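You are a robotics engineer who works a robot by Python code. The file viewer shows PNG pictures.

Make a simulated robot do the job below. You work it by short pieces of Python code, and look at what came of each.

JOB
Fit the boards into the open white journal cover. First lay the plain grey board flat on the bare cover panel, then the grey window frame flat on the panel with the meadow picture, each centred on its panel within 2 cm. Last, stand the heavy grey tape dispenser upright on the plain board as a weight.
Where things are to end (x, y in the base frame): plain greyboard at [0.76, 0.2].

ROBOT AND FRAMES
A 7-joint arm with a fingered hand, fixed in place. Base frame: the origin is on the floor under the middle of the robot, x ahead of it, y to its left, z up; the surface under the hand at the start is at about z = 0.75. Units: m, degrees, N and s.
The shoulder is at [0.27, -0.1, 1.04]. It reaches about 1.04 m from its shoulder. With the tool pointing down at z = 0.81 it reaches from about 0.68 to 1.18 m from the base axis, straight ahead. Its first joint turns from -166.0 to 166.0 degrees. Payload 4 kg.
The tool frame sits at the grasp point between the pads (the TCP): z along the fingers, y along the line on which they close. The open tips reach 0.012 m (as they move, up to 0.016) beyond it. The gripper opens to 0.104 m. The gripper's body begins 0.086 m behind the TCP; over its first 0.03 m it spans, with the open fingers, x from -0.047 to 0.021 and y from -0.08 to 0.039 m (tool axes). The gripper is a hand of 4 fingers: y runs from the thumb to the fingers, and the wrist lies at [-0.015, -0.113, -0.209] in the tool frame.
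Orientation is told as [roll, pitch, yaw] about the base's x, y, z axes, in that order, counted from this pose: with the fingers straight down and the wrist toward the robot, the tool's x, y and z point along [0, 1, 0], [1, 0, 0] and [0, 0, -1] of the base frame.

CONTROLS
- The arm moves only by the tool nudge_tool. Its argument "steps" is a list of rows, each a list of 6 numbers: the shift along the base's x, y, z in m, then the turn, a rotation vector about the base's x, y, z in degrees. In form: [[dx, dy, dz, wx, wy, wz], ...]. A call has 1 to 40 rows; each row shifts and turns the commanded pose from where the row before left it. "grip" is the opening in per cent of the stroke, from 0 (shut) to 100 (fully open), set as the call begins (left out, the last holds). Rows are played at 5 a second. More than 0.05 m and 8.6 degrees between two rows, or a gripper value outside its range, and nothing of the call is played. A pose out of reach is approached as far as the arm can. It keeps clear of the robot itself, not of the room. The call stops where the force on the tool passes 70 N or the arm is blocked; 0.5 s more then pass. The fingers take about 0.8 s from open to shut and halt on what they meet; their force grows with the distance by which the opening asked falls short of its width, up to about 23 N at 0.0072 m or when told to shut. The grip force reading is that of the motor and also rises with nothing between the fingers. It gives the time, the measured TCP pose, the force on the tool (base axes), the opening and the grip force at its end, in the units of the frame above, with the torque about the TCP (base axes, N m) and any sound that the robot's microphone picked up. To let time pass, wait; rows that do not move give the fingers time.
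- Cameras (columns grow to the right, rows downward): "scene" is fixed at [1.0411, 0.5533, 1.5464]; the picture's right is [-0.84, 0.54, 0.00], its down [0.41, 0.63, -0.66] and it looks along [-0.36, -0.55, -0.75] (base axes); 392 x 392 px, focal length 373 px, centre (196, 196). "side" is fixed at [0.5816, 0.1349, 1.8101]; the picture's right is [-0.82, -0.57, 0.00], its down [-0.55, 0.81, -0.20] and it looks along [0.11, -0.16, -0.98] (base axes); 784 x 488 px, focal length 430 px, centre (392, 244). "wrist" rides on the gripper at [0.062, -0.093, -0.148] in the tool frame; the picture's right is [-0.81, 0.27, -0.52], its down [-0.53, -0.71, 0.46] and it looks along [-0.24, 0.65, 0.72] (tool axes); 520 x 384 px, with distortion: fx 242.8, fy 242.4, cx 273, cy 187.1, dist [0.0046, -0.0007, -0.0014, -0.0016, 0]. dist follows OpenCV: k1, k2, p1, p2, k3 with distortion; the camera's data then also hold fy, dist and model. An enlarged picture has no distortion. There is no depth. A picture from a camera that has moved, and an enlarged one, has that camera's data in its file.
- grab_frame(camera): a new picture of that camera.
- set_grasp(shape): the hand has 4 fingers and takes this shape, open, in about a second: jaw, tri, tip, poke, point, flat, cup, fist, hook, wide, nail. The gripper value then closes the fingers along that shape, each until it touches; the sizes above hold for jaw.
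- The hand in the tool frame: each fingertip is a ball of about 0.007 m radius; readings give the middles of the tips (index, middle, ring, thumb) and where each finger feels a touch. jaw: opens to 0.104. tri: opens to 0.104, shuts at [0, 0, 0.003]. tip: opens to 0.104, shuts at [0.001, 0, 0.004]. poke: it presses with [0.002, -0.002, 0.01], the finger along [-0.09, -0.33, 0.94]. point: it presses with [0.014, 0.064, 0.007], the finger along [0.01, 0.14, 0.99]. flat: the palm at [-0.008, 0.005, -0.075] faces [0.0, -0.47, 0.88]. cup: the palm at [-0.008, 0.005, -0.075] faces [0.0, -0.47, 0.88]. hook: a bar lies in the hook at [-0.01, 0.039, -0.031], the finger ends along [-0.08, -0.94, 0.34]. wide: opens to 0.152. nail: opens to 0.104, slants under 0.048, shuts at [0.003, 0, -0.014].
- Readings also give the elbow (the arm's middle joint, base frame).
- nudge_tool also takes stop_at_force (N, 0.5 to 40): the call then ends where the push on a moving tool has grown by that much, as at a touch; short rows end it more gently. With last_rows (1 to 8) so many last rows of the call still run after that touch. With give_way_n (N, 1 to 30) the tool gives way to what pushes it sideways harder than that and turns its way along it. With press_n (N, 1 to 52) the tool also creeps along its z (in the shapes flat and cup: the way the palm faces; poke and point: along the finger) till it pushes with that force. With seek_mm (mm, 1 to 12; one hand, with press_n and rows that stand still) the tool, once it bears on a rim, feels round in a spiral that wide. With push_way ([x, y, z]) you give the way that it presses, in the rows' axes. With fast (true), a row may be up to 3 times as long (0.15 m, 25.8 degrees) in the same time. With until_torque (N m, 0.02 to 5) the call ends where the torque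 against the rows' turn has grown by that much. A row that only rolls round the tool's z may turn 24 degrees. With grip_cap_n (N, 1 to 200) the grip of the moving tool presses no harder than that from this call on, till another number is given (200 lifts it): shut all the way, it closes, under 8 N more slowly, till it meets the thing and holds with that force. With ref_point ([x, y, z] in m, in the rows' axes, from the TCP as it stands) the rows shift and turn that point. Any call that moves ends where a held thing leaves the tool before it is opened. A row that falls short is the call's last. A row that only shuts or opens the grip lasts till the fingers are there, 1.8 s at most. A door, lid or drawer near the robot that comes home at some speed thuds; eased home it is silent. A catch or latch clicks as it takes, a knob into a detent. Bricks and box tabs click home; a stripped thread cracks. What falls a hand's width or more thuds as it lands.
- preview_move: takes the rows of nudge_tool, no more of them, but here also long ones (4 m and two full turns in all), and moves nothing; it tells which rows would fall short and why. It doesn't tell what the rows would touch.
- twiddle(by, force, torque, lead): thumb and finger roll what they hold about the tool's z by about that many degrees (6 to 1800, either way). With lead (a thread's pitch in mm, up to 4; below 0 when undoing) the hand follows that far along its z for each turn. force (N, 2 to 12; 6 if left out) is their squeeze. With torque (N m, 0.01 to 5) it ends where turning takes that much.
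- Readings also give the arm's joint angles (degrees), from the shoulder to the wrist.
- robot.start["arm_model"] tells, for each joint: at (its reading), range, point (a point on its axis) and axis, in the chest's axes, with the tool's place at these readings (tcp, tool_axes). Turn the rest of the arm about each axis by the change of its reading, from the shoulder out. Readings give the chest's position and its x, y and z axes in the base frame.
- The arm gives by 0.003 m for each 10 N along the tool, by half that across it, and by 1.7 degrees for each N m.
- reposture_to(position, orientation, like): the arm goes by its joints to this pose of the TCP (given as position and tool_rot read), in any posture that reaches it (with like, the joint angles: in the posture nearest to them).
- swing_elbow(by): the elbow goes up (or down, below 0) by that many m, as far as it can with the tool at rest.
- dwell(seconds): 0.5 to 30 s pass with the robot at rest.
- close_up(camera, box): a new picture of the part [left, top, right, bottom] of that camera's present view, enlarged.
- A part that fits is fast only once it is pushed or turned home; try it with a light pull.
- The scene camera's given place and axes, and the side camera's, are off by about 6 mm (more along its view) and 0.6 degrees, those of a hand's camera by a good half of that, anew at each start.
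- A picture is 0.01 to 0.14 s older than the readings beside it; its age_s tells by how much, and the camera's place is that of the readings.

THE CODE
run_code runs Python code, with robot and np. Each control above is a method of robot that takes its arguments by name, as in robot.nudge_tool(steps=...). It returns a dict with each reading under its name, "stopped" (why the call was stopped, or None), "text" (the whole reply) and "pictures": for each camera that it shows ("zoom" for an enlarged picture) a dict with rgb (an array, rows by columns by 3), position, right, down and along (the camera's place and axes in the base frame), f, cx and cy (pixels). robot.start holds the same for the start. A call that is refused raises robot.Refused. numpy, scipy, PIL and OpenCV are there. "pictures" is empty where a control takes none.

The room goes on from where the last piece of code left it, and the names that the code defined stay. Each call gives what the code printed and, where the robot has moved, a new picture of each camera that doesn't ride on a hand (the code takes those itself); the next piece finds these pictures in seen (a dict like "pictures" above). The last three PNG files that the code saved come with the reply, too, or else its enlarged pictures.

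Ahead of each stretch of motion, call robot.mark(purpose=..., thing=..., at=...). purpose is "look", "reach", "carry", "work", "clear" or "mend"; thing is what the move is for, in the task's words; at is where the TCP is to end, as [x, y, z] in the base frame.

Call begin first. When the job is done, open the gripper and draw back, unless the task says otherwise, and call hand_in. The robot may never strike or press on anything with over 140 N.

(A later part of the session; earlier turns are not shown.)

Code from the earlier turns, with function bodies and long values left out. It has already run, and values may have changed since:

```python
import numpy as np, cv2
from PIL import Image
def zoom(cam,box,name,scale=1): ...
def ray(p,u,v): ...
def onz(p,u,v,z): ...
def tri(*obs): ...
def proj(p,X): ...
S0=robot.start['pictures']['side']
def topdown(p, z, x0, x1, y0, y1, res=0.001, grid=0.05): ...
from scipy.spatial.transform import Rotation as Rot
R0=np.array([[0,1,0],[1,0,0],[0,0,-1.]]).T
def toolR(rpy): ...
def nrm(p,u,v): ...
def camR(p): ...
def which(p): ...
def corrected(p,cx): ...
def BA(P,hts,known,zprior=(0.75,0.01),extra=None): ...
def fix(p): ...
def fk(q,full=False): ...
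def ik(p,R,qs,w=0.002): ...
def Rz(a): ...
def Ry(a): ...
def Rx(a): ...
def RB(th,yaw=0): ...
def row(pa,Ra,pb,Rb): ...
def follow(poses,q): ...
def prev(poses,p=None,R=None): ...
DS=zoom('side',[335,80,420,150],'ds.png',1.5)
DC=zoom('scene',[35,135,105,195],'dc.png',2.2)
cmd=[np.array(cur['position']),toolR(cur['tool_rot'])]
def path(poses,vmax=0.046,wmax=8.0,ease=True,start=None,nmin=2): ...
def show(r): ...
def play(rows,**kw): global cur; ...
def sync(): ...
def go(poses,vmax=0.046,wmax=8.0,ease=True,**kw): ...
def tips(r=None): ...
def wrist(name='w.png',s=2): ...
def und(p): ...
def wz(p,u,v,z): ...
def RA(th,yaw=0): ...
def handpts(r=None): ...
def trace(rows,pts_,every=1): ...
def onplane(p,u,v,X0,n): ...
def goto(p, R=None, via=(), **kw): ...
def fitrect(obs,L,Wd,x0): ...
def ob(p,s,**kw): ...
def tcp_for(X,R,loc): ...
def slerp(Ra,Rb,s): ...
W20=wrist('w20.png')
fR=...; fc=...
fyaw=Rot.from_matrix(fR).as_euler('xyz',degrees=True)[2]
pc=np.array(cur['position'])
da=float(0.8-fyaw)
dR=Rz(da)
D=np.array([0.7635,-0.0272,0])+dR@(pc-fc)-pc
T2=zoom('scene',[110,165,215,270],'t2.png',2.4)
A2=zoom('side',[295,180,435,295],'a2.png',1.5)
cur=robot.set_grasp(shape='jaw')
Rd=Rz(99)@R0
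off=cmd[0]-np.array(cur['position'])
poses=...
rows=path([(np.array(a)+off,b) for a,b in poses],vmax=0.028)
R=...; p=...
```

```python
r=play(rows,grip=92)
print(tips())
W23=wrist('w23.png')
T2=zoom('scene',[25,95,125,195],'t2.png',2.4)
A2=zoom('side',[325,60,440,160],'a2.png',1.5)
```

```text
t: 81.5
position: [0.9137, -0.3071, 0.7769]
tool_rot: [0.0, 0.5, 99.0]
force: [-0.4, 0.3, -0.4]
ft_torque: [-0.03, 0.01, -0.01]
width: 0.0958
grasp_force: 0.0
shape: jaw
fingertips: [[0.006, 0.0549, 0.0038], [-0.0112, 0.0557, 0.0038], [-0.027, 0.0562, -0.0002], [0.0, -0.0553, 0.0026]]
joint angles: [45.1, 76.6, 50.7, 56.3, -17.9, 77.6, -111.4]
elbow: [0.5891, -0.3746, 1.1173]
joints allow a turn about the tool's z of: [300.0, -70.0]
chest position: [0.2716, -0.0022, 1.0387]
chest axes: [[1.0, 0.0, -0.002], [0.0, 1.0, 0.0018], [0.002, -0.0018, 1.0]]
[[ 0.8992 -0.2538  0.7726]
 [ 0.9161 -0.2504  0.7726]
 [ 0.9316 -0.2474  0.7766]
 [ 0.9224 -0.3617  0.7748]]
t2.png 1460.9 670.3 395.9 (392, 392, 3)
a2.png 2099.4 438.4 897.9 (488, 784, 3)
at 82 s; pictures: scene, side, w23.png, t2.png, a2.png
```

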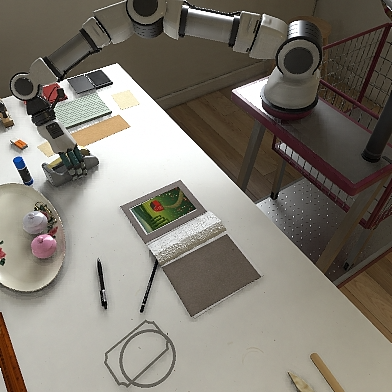

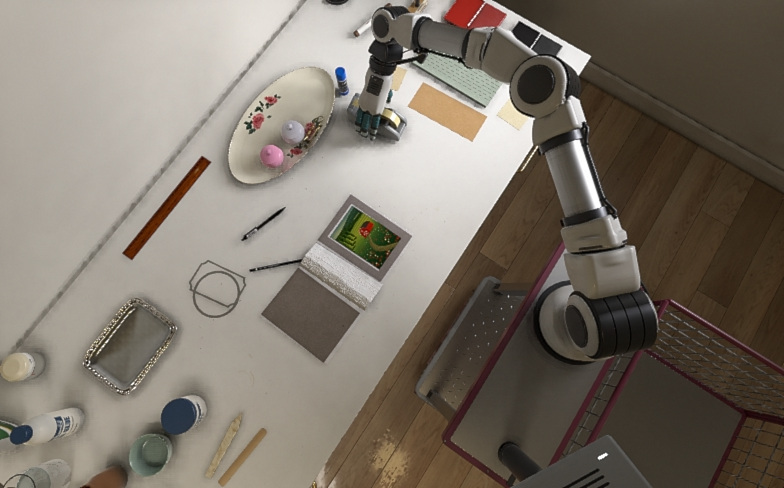

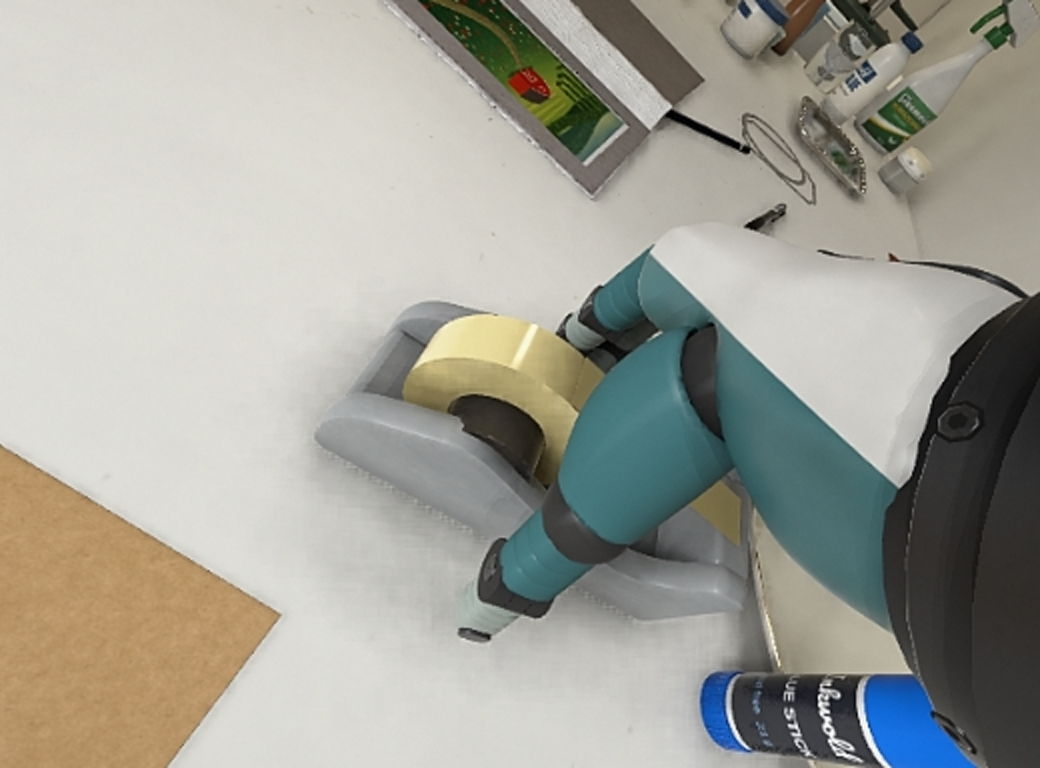

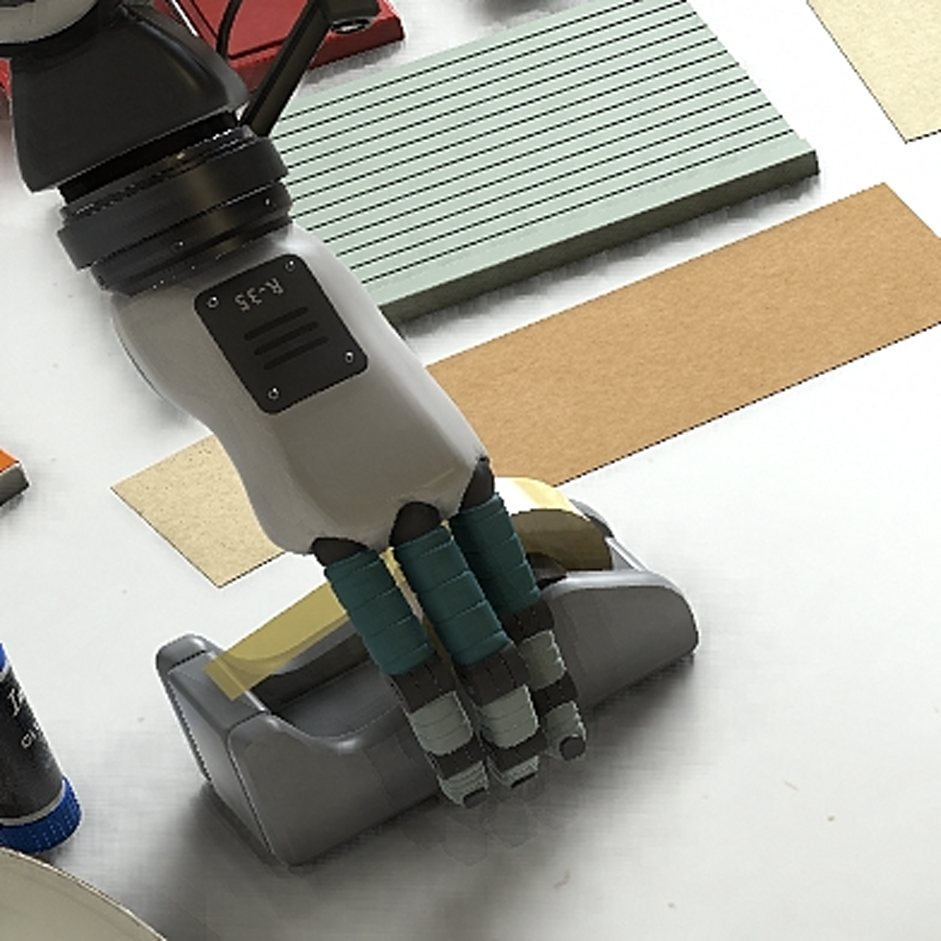

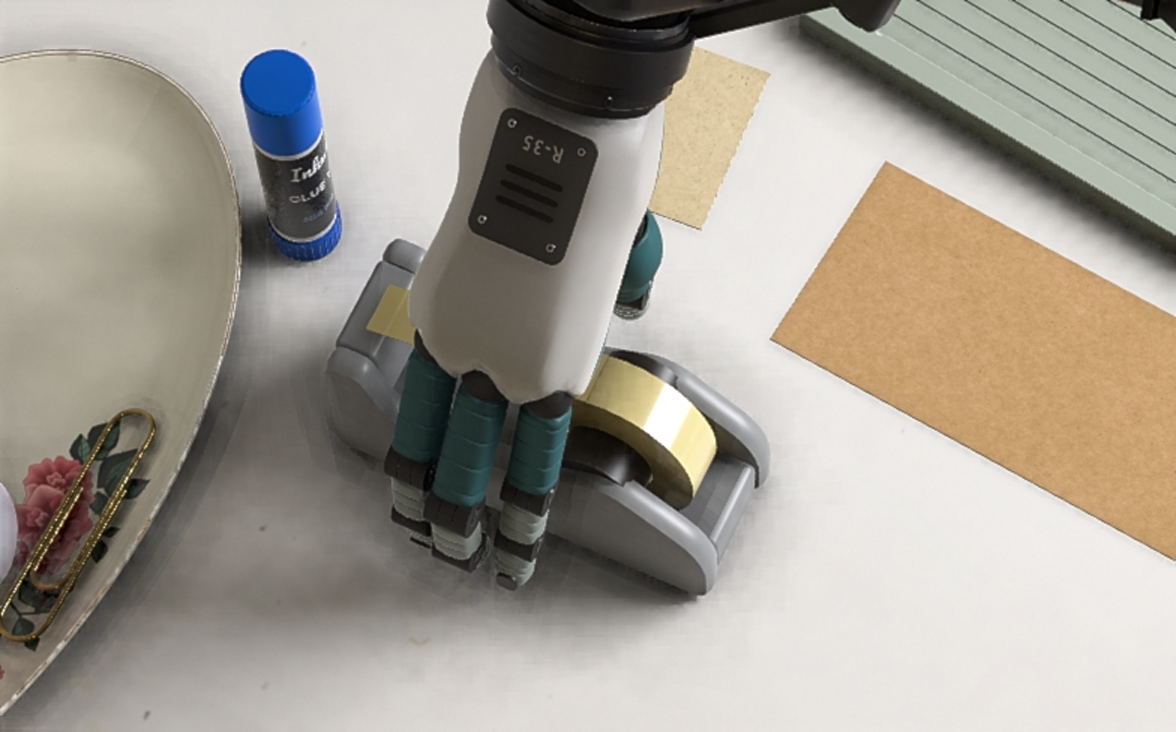

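```python
for u,v in [(318,442),(500,543),(638,620)]:
    X=wz(W23,u/2,v/2,0.751);print(X,toolR(cur['tool_rot']).T@(X-np.array(cur['position'])))
r=play([[0]*6]*6,grip=0)
print(tips())
W24=wrist('w24.png')
T2=zoom('scene',[25,95,125,195],'t2.png',2.4)
```

```text
[ 0.8498 -0.3433  0.751 ] [ 0.0687 -0.0255  0.0261]
[ 0.9242 -0.3323  0.751 ] [-0.0064 -0.0263  0.0261]
[ 0.9924 -0.3223  0.751 ] [-0.0754 -0.0271  0.0261]
t: 84.7
position: [0.9137, -0.3069, 0.7767]
tool_rot: [0.0, 0.6, 99.3]
force: [-0.7, 1.1, -0.3]
mean force: [-0.27, 0.69, -0.1]
ft_torque: [-0.1, 0.01, 0.11]
width: 0.0489
grasp_force: 22.8
shape: jaw
fingertips: [[0.0061, 0.0344, 0.0038], [-0.0113, 0.0351, 0.0043], [-0.0278, 0.0358, -0.0004], [0.0007, -0.0332, 0.0027]]
touch: [[0.0072, 0.0303, 0.0032], [-0.0109, 0.03, 0.0042], [-0.0279, 0.0302, 0.0004], [0.0003, -0.0278, 0.0036]]
joint angles: [45.0, 76.6, 50.7, 56.3, -18.0, 77.6, -111.5]
elbow: [0.5877, -0.3737, 1.1161]
joints allow a turn about the tool's z of: [300.0, -70.0]
chest position: [0.2717, -0.0021, 1.0387]
chest axes: [[1.0, 0.0, -0.002], [0.0, 1.0, 0.0018], [0.002, -0.0018, 1.0]]
[[ 0.9021 -0.274   0.7725]
 [ 0.9192 -0.2705  0.772 ]
 [ 0.9353 -0.2671  0.7767]
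 [ 0.9184 -0.3398  0.7743]]
t2.png 1460.9 670.3 395.9 (392, 392, 3)
at 85 s; pictures: scene, side, w24.png, t2.png
```

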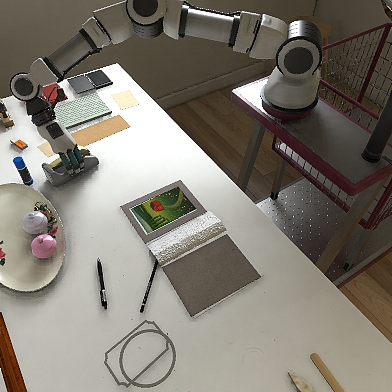

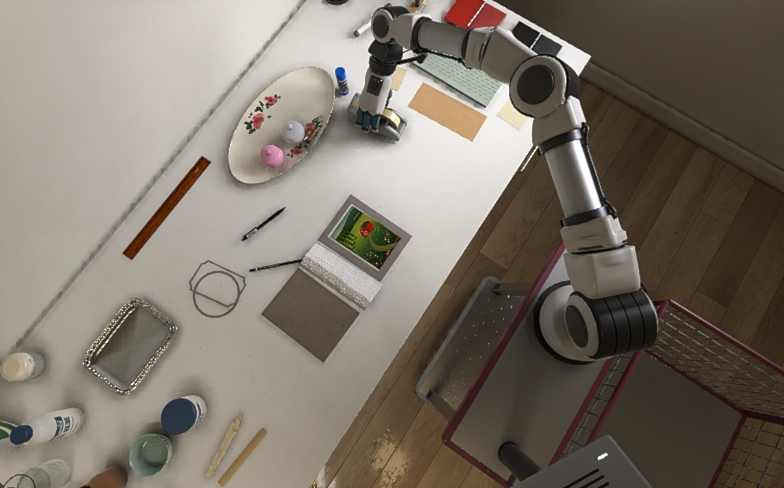

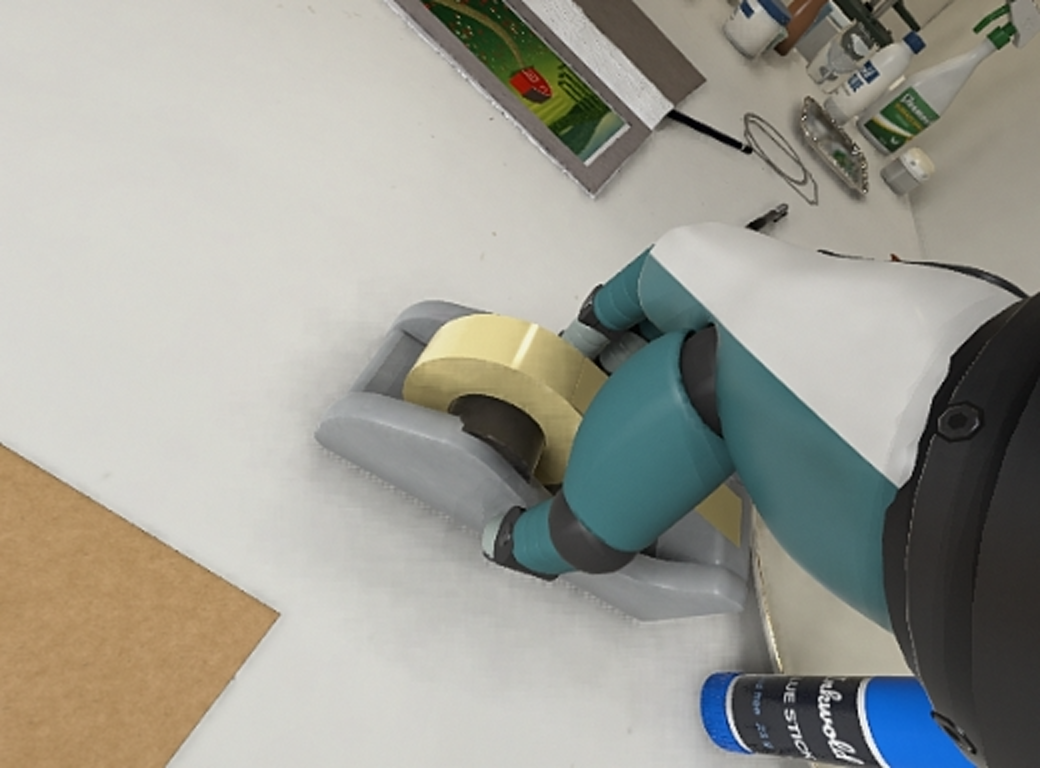

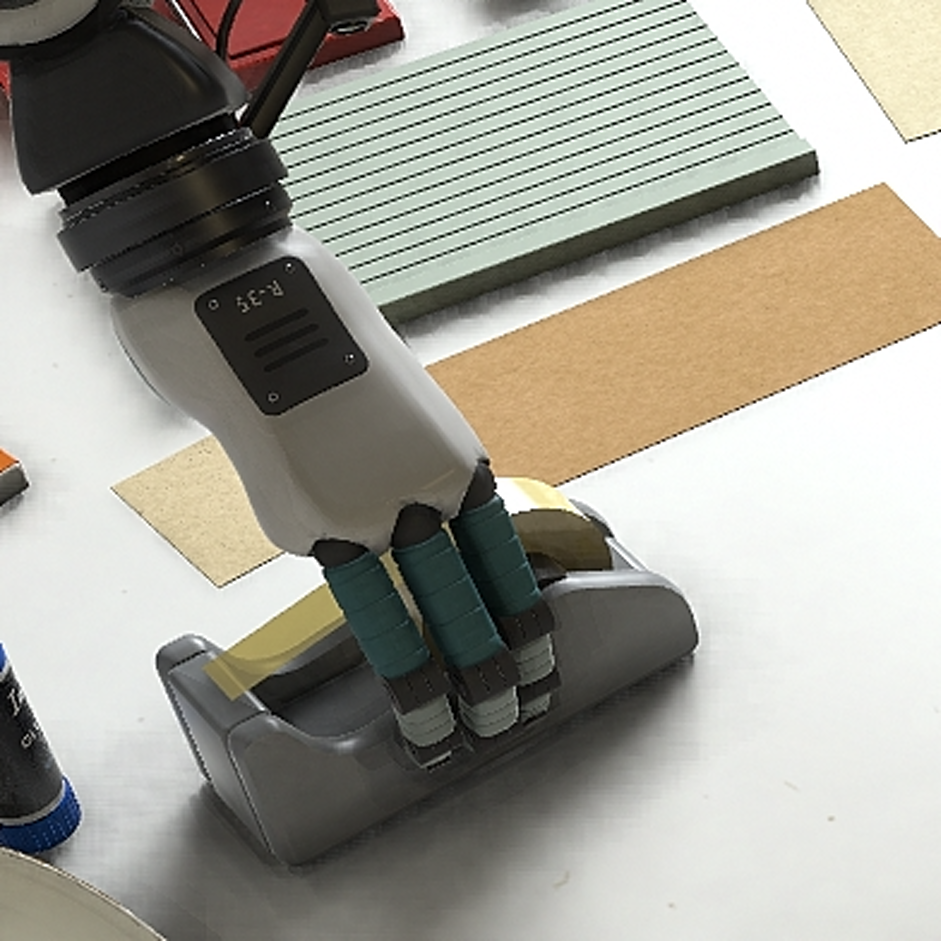

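```python
robot.mark(purpose='carry',thing='grey tape dispenser',at=[0.763,0.2,0.781])
r=play([[0,0,0.003,0,0,0],[0,0,0.006,0,0,0],[-0.002,0,0.007,0,0,0],[-0.003,0,0.006,0,0,0],[-0.002,0,0.003,0,0,0]])
print(tips())
W25=wrist('w25.png')
T2=zoom('scene',[25,95,125,195],'t2.png',2.4)
A2=zoom('side',[325,60,440,160],'a2.png',1.5)
```

```text
t: 86.0
position: [0.906, -0.3053, 0.8005]
tool_rot: [0.1, 0.6, 99.2]
force: [-0.2, 0.1, -6.3]
ft_torque: [-0.04, 0.02, 0.02]
width: 0.0486
grasp_force: 23.0
shape: jaw
fingertips: [[0.0061, 0.0344, 0.0038], [-0.0101, 0.0349, 0.0039], [-0.0279, 0.0331, -0.0001], [0.0016, -0.0329, 0.0026]]
touch: [[0.006, 0.03, 0.0044], [-0.0105, 0.0308, 0.004], [-0.0274, 0.0291, 0.0007], [0.0004, -0.0278, 0.0031]]
joint angles: [46.3, 73.9, 51.3, 59.2, -17.1, 77.6, -110.5]
elbow: [0.579, -0.3756, 1.1322]
joints allow a turn about the tool's z of: [310.0, -80.0]
chest position: [0.2719, -0.0008, 1.0383]
chest axes: [[1.0, 0.0, -0.0022], [0.0, 1.0, 0.002], [0.0022, -0.002, 1.0]]
[[ 0.8945 -0.2724  0.7964]
 [ 0.9104 -0.2693  0.7962]
 [ 0.9282 -0.2682  0.8002]
 [ 0.9097 -0.3381  0.7982]]
t2.png 1460.9 670.3 395.9 (392, 392, 3)
a2.png 2099.4 438.4 897.9 (488, 784, 3)
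at 86 s; pictures: scene, side, w25.png, t2.png, a2.png
```

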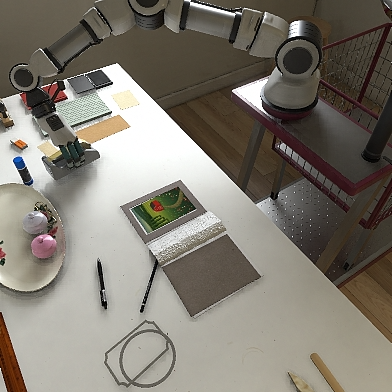

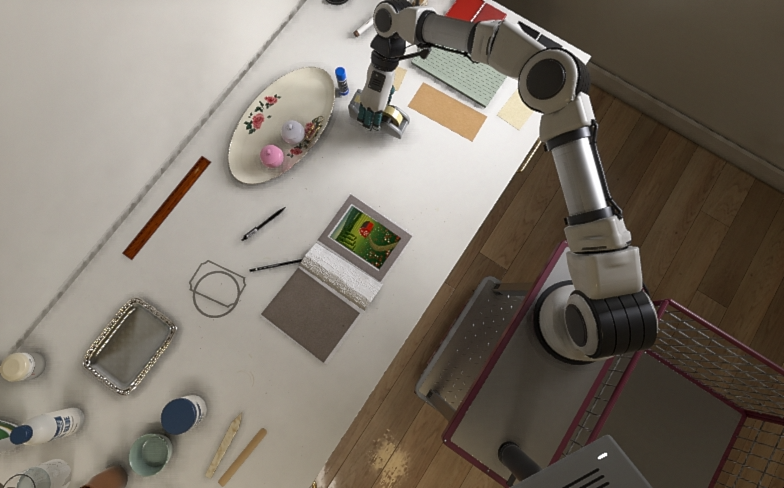

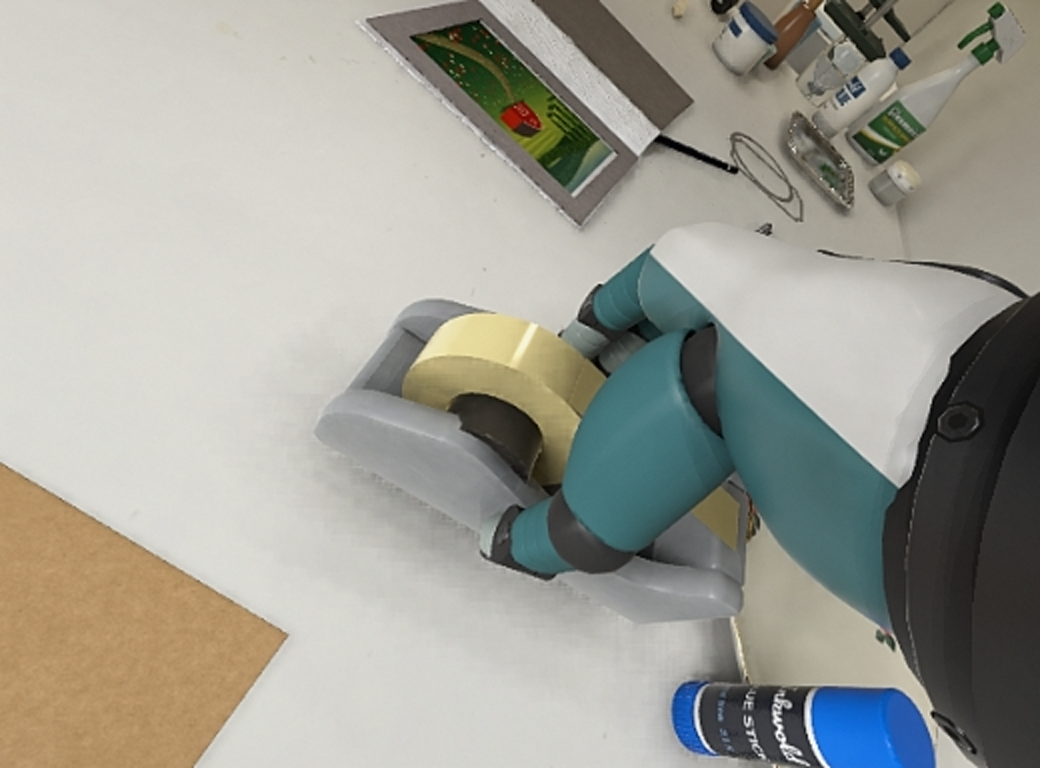

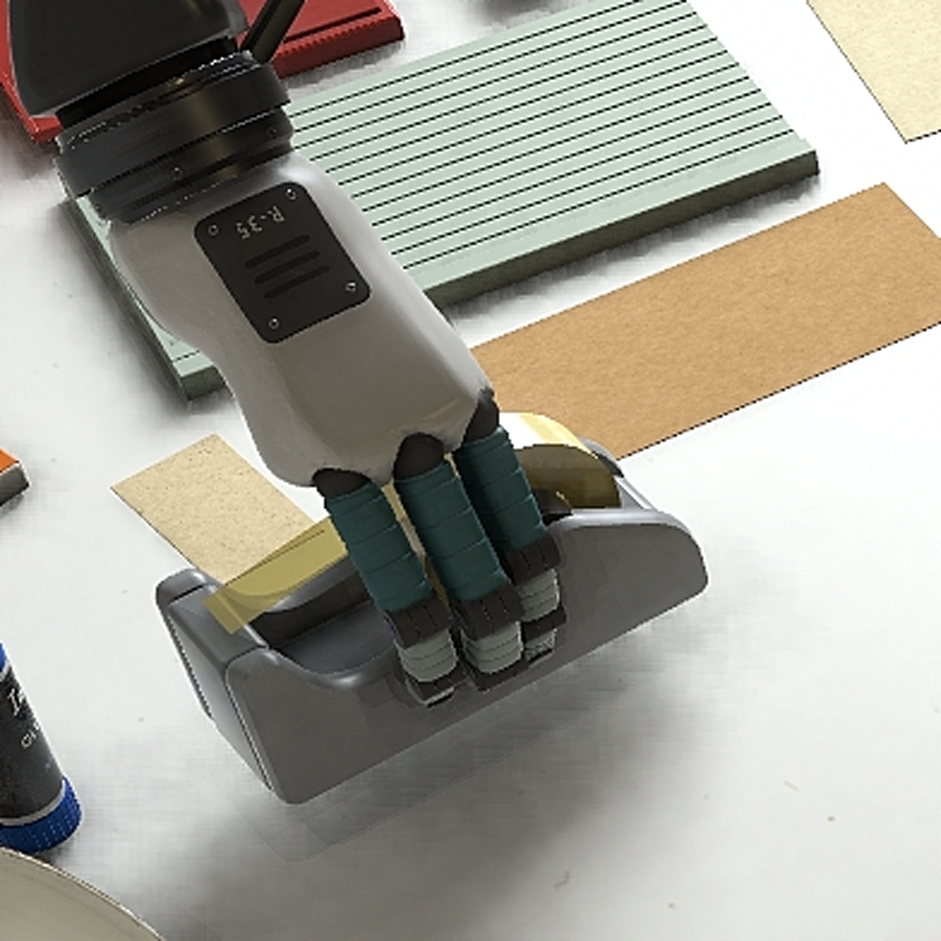

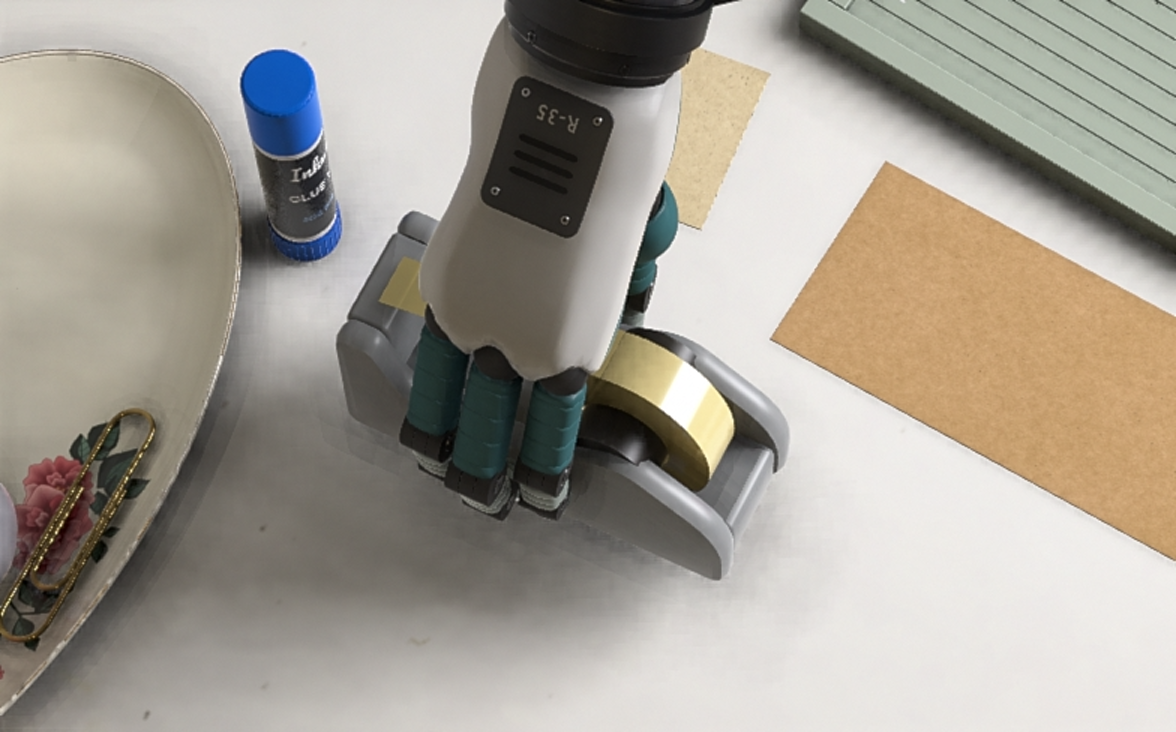

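```python
r=goto([0.7615,0.2005,0.793],Rz(88)@R0,via=[([0.865,-0.21,0.832],Rz(97)@R0),([0.772,0.15,0.832],Rz(89)@R0)],vmax=0.032)
print(tips())
W26=wrist('w26.png')
T2=zoom('scene',[140,190,290,340],'t2.png',2.4)
A2=zoom('side',[240,250,420,390],'a2.png',1.5)
```

```text
19 rows
t: 90.9
position: [0.7601, 0.2006, 0.7937]
tool_rot: [-0.1, 0.1, 88.6]
force: [-0.4, -0.1, -6.6]
ft_torque: [0.03, 0.05, 0.06]
width: 0.0479
grasp_force: 23.1
shape: jaw
fingertips: [[0.0061, 0.0344, 0.0038], [-0.0101, 0.0349, 0.0039], [-0.0275, 0.0336, -0.0002], [0.0004, -0.0332, 0.0035]]
touch: [[0.0064, 0.0302, 0.0038], [-0.0108, 0.03, 0.0039], [-0.027, 0.0295, 0.0012], [0.0002, -0.0275, 0.0029]]
joint angles: [14.1, 55.8, 47.8, 108.3, -9.0, 15.7, -66.4]
elbow: [0.6296, -0.1609, 1.2552]
joints allow a turn about the tool's z of: [360.0, -160.0]
chest position: [0.2725, -0.0007, 1.0379]
chest axes: [[1.0, 0.0001, -0.0021], [-0.0001, 1.0, 0.0006], [0.0021, -0.0006, 1.0]]
[[0.7548 0.2351 0.7898]
 [0.7711 0.2352 0.7898]
 [0.7884 0.2335 0.7939]
 [0.7589 0.1674 0.7903]]
t2.png 974.0 146.3 15.7 (392, 392, 3)
a2.png 1499.6 608.1 -20.9 (488, 784, 3)
at 91 s; pictures: scene, side, w26.png, t2.png, a2.png
```

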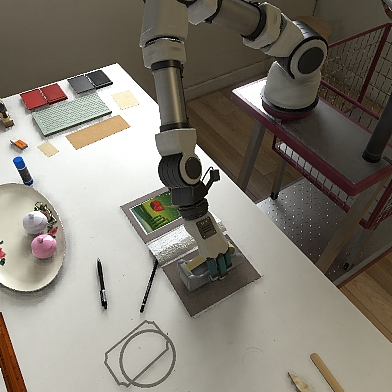

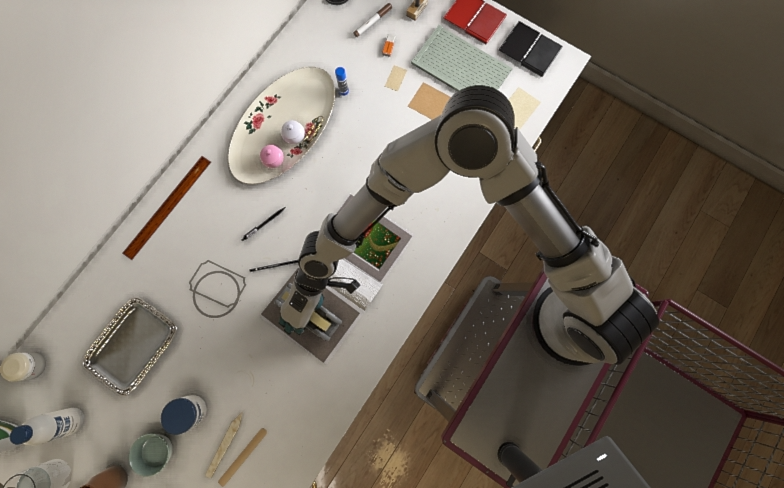

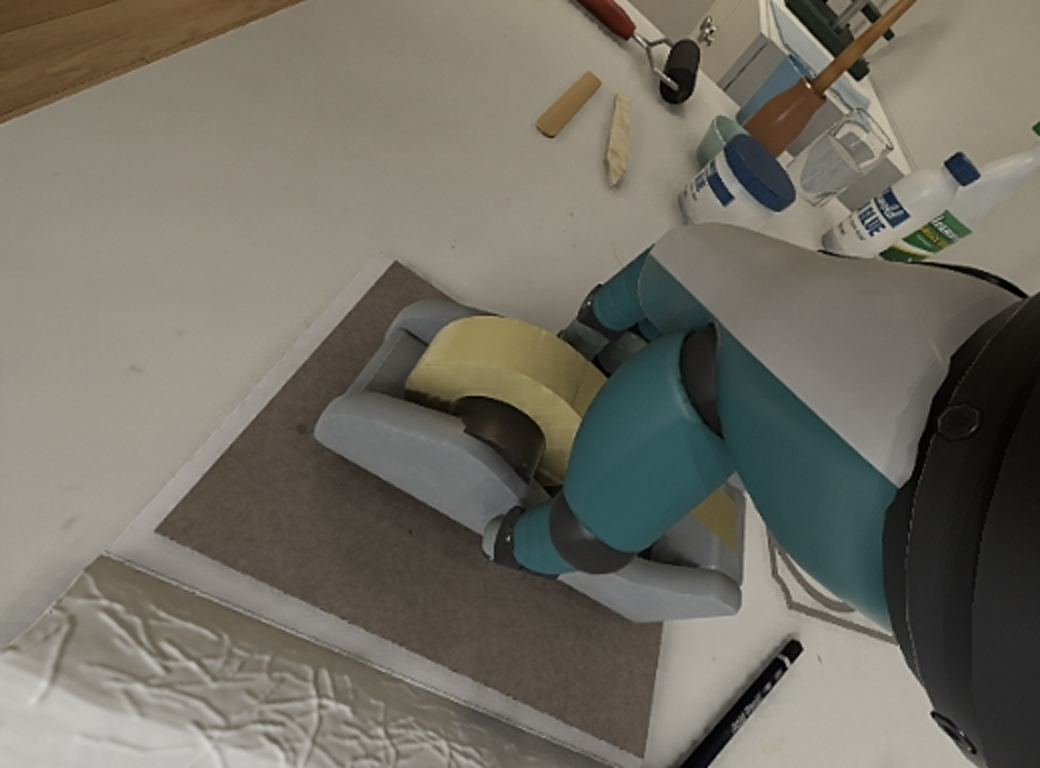

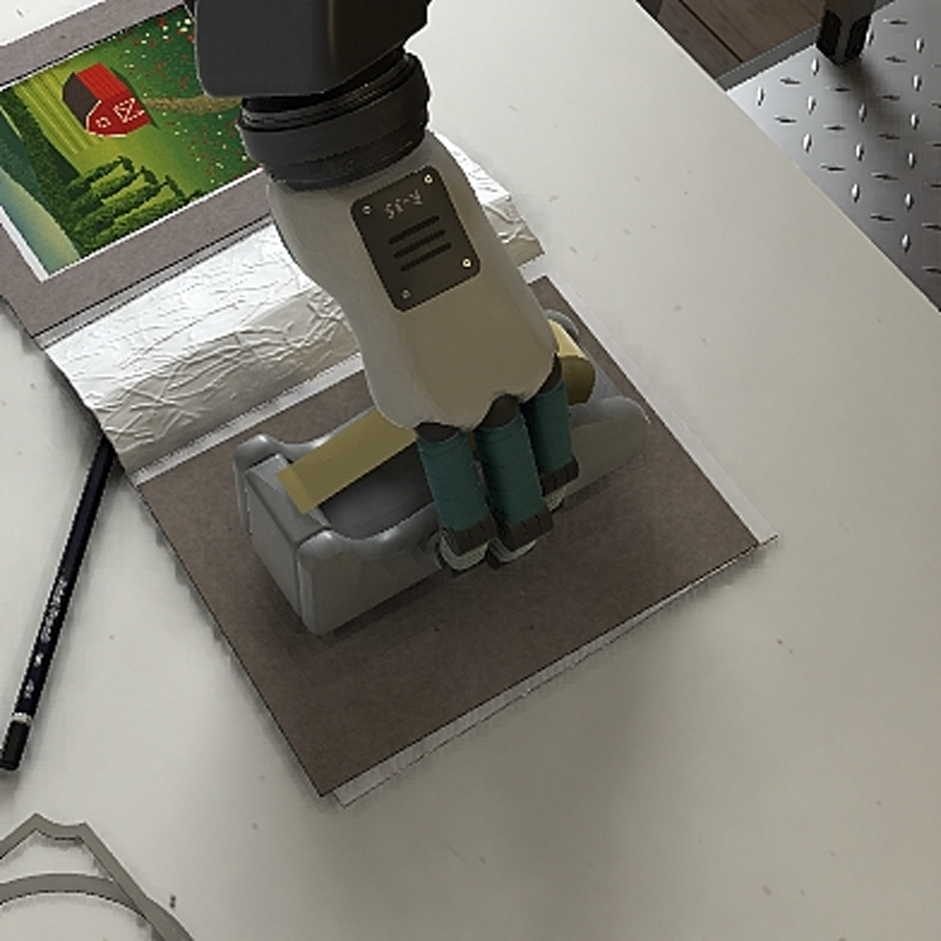

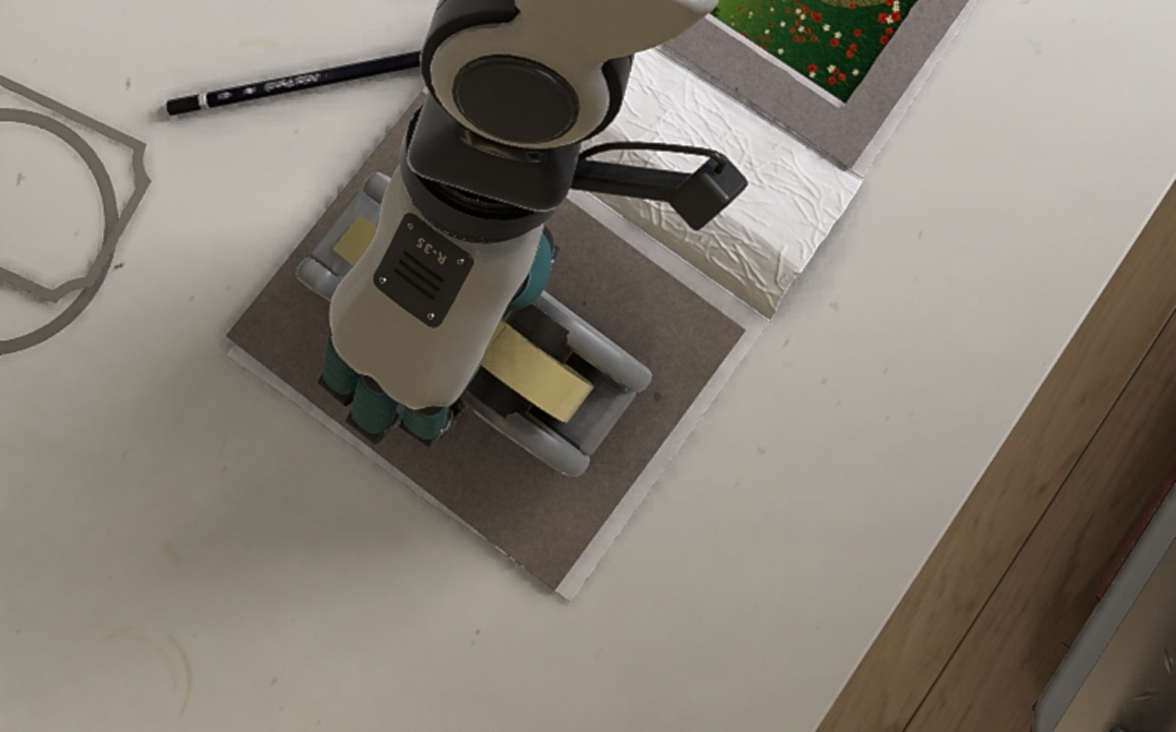

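```python
r=play([[0.0004,0,-0.004,0,0,0]]*2+[[0,0,-0.002,0,0,0]]*7,stop_at_force=6)
```

```text
t: 92.8
position: [0.7608, 0.2002, 0.7806]
tool_rot: [0.1, 0.2, 88.5]
force: [-0.2, -0.3, -3.1]
ft_torque: [-0.04, 0.0, -0.02]
width: 0.0479
grasp_force: 23.0
shape: jaw
fingertips: [[0.0061, 0.0344, 0.0038], [-0.0126, 0.0337, 0.0038], [-0.0275, 0.0336, -0.0002], [0.0004, -0.0332, 0.0035]]
touch: [[0.0061, 0.031, 0.0039], [-0.0124, 0.0295, 0.0038], [-0.0266, 0.0293, 0.0005], [0.0003, -0.0277, 0.0035]]
joint angles: [13.4, 57.1, 46.9, 107.7, -9.6, 15.1, -66.6]
elbow: [0.636, -0.1579, 1.247]
joints allow a turn about the tool's z of: [360.0, -160.0]
chest position: [0.2724, -0.0007, 1.038]
chest axes: [[1.0, 0.0, -0.002], [0.0, 1.0, 0.0005], [0.002, -0.0005, 1.0]]
stopped in row 7: the force on the tool changed by as much as was asked; the commanded pose now lies on the row's line, as far along as the tool got
at 93 s; pictures: scene, side
```

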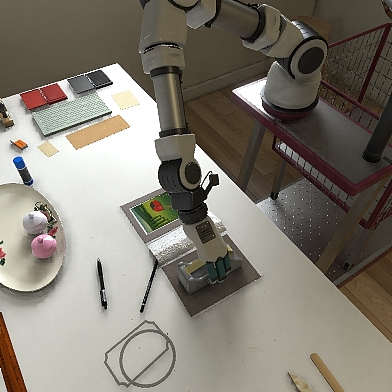

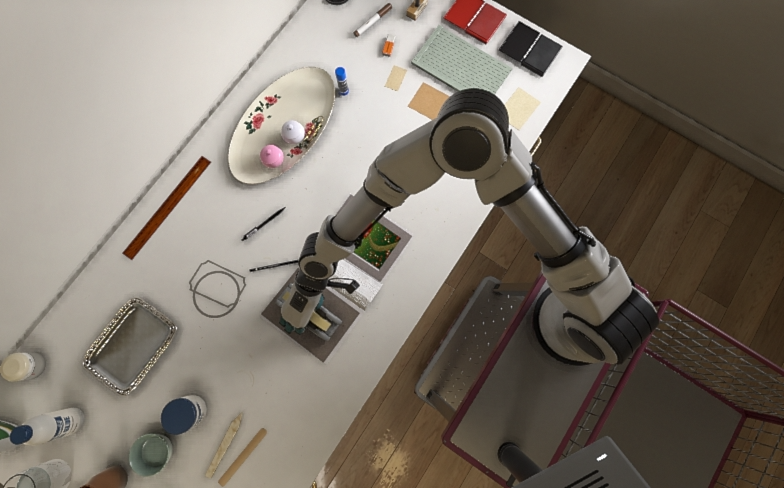

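```python
robot.mark(purpose='clear',thing='grey tape dispenser',at=[0.70,-0.2,0.93])
Rk=cmd[1]
rows=[[0,0,-0.0007,0,0,0],[0]*6,[0]*6]+path([([0.7608,0.2002,0.86],Rk),([0.745,0.11,0.915],Rk),([0.70,-0.2,0.93],Rk)],vmax=0.04)
print(robot.preview_move(steps=rows)['text'])
r=play(rows,grip=100)
T2=zoom('scene',[105,165,285,345],'t2.png',2.4)
A2=zoom('side',[240,180,440,380],'a2.png',1.5)
W27=wrist('w27.png')
```

```text
every row is in reach
fingertips at the last pose, as now bent (base frame): [[0.696, -0.166, 0.925], [0.714, -0.166, 0.925], [0.729, -0.167, 0.929], [0.7, -0.233, 0.926]]
t: 99.1
position: [0.7004, -0.1979, 0.9298]
tool_rot: [0.0, 0.1, 88.1]
force: [-0.2, -0.5, 1.2]
ft_torque: [-0.05, -0.02, -0.02]
width: 0.1025
grasp_force: 0.1
shape: jaw
fingertips: [[0.0056, 0.0541, 0.0043], [-0.0122, 0.0591, 0.0041], [-0.0275, 0.0594, -0.0001], [0.0003, -0.0593, 0.0027]]
joint angles: [74.8, 46.4, 68.4, 115.2, -8.0, 51.5, -94.4]
elbow: [0.3875, -0.397, 1.3223]
joints allow a turn about the tool's z of: [360.0, -140.0]
chest position: [0.272, -0.0022, 1.039]
chest axes: [[1.0, -0.0001, -0.0017], [0.0001, 1.0, 0.0017], [0.0017, -0.0017, 1.0]]
t2.png 811.6 198.2 67.5 (392, 392, 3)
a2.png 1049.7 518.9 156.2 (488, 784, 3)
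at 99 s; pictures: scene, side, t2.png, a2.png, w27.png
```

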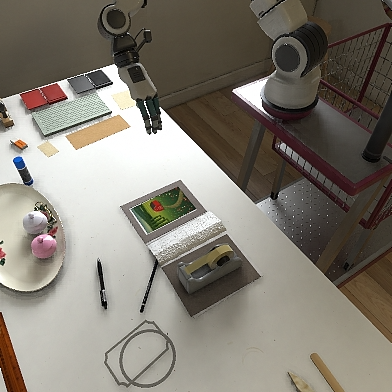

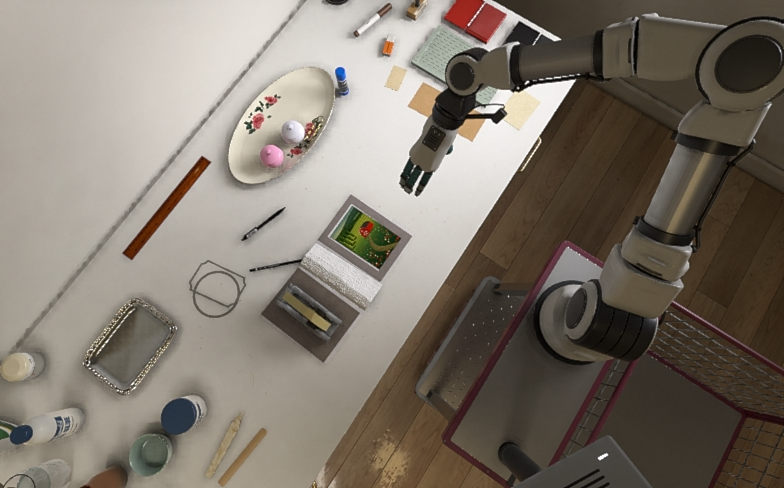

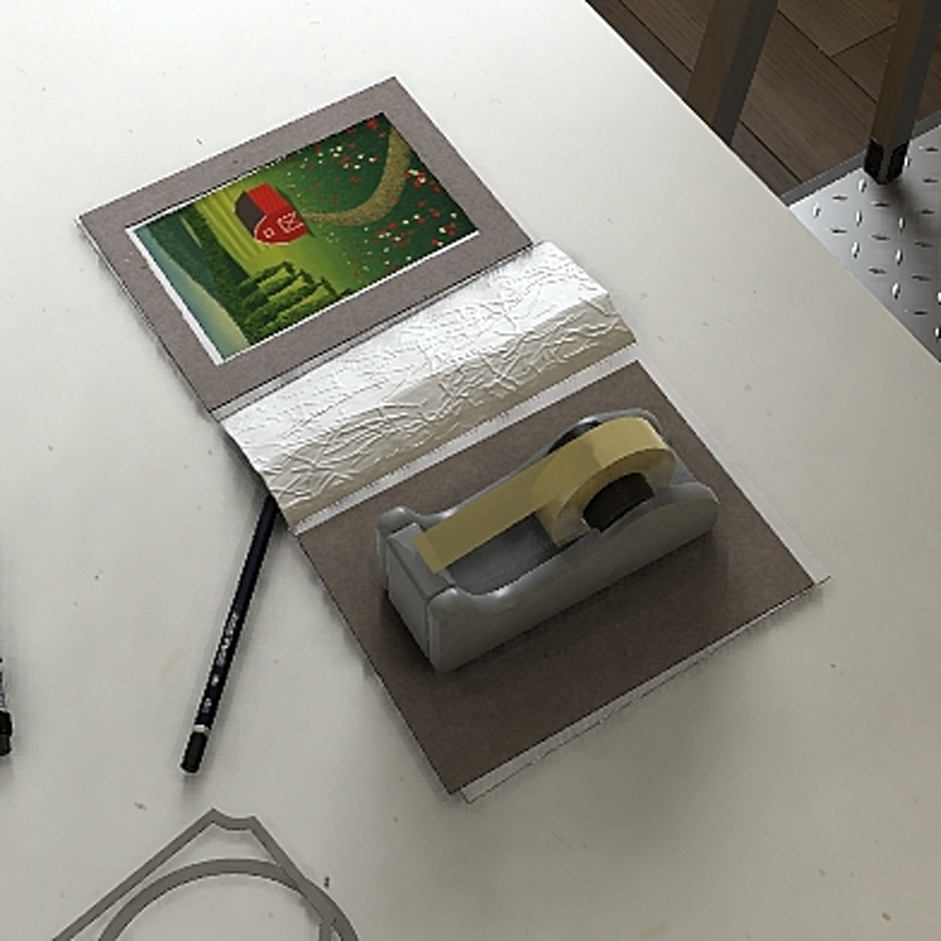

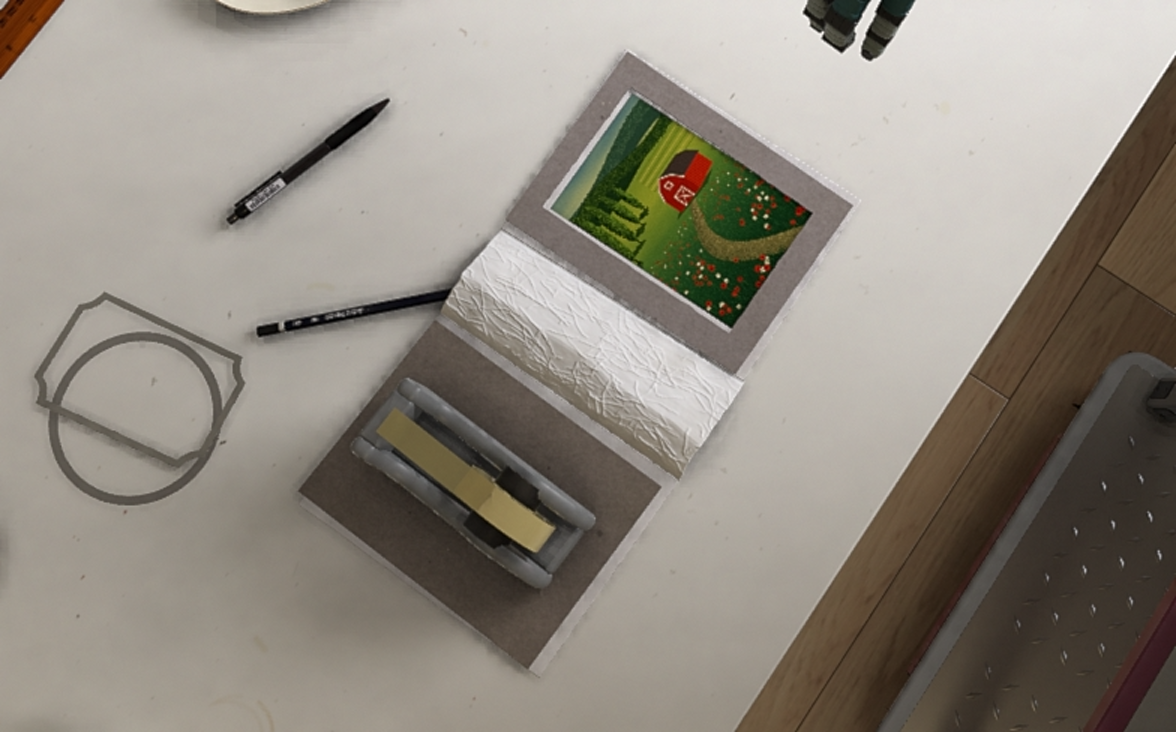

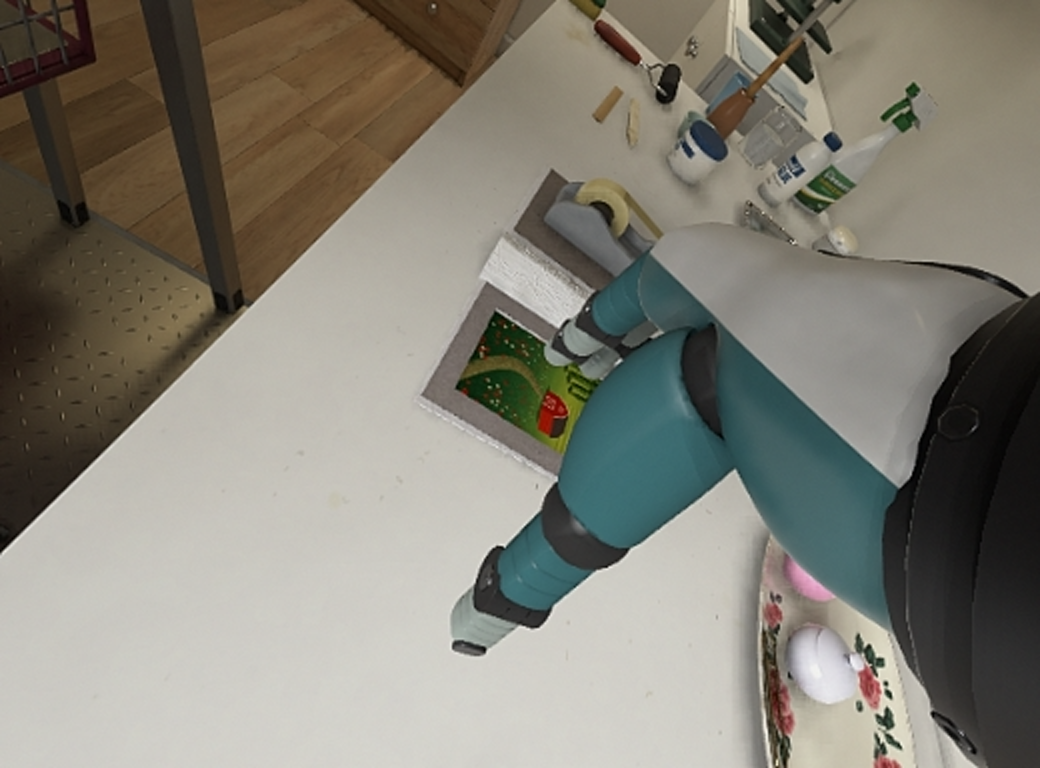

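```python
print('board');bc,_,_=fitrect(ob(T2,2.4,NR=(637,359),FR=(297,534),FL=(451,792),NL=(817,583))+ob(A2,1.5,NR=(663,487),FR=(438,321),FL=(299,491),NL=(531,670)),0.192,0.144,np.array([0.76,0.2,0.755,0,0,0]))
print('frame');fc,_,_=fitrect(ob(T2,2.4,NR=(395,76),FR=(79,215),FL=(210,411),NL=(534,245))+ob(A2,1.5,FR=(628,51),NR=(852,205),FL=(506,219),NL=(737,373)),0.192,0.143,np.array([0.76,-0.02,0.755,0,0,0]))
print('board off panel',bc[:2]-[0.7617,0.201],'off target',bc[:2]-[0.76,0.2],'frame off panel',fc[:2]-[0.7633,-0.0262])
now=robot.grab_frame(camera='side')['pictures']['side']['rgb']
Image.fromarray(np.vstack([S0['rgb'],now])).save('cmp.png')
```

```text
board
centre [0.7662 0.2028 0.7542] rpy [ 0.4  0.1 -2.2] rms mm 0.76
NR [0.6675 0.1345 0.7539]
NL [0.673  0.2784 0.7549]
FR [0.8594 0.1273 0.7535]
FL [0.8648 0.2712 0.7545]
frame
centre [ 0.7652 -0.0263  0.7545] rpy [-0.8 -0.7 -0.3] rms mm 0.93
NR [ 0.6688 -0.0973  0.7544]
NL [0.6696 0.0457 0.7523]
FR [ 0.8608 -0.0982  0.7566]
FL [0.8615 0.0447 0.7545]
board off panel [0.0045 0.0018] off target [0.0062 0.0028] frame off panel [ 0.0019 -0.0001]
at 99 s; pictures: cmp.png
```

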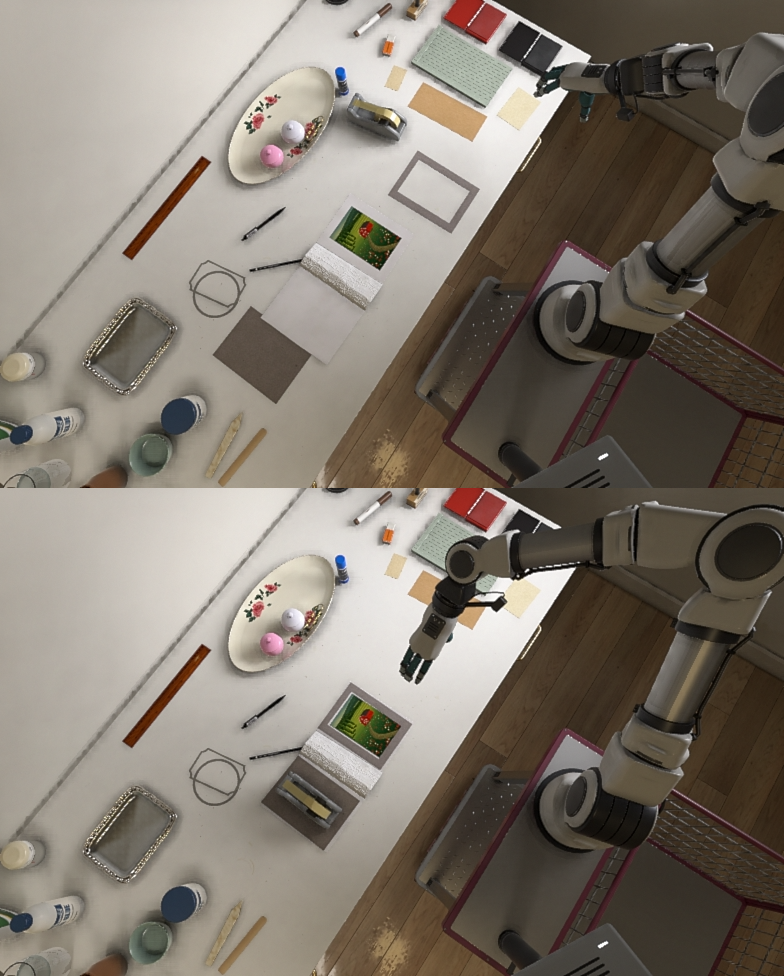

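Request:
hand_in()

```text
Handed in.
```

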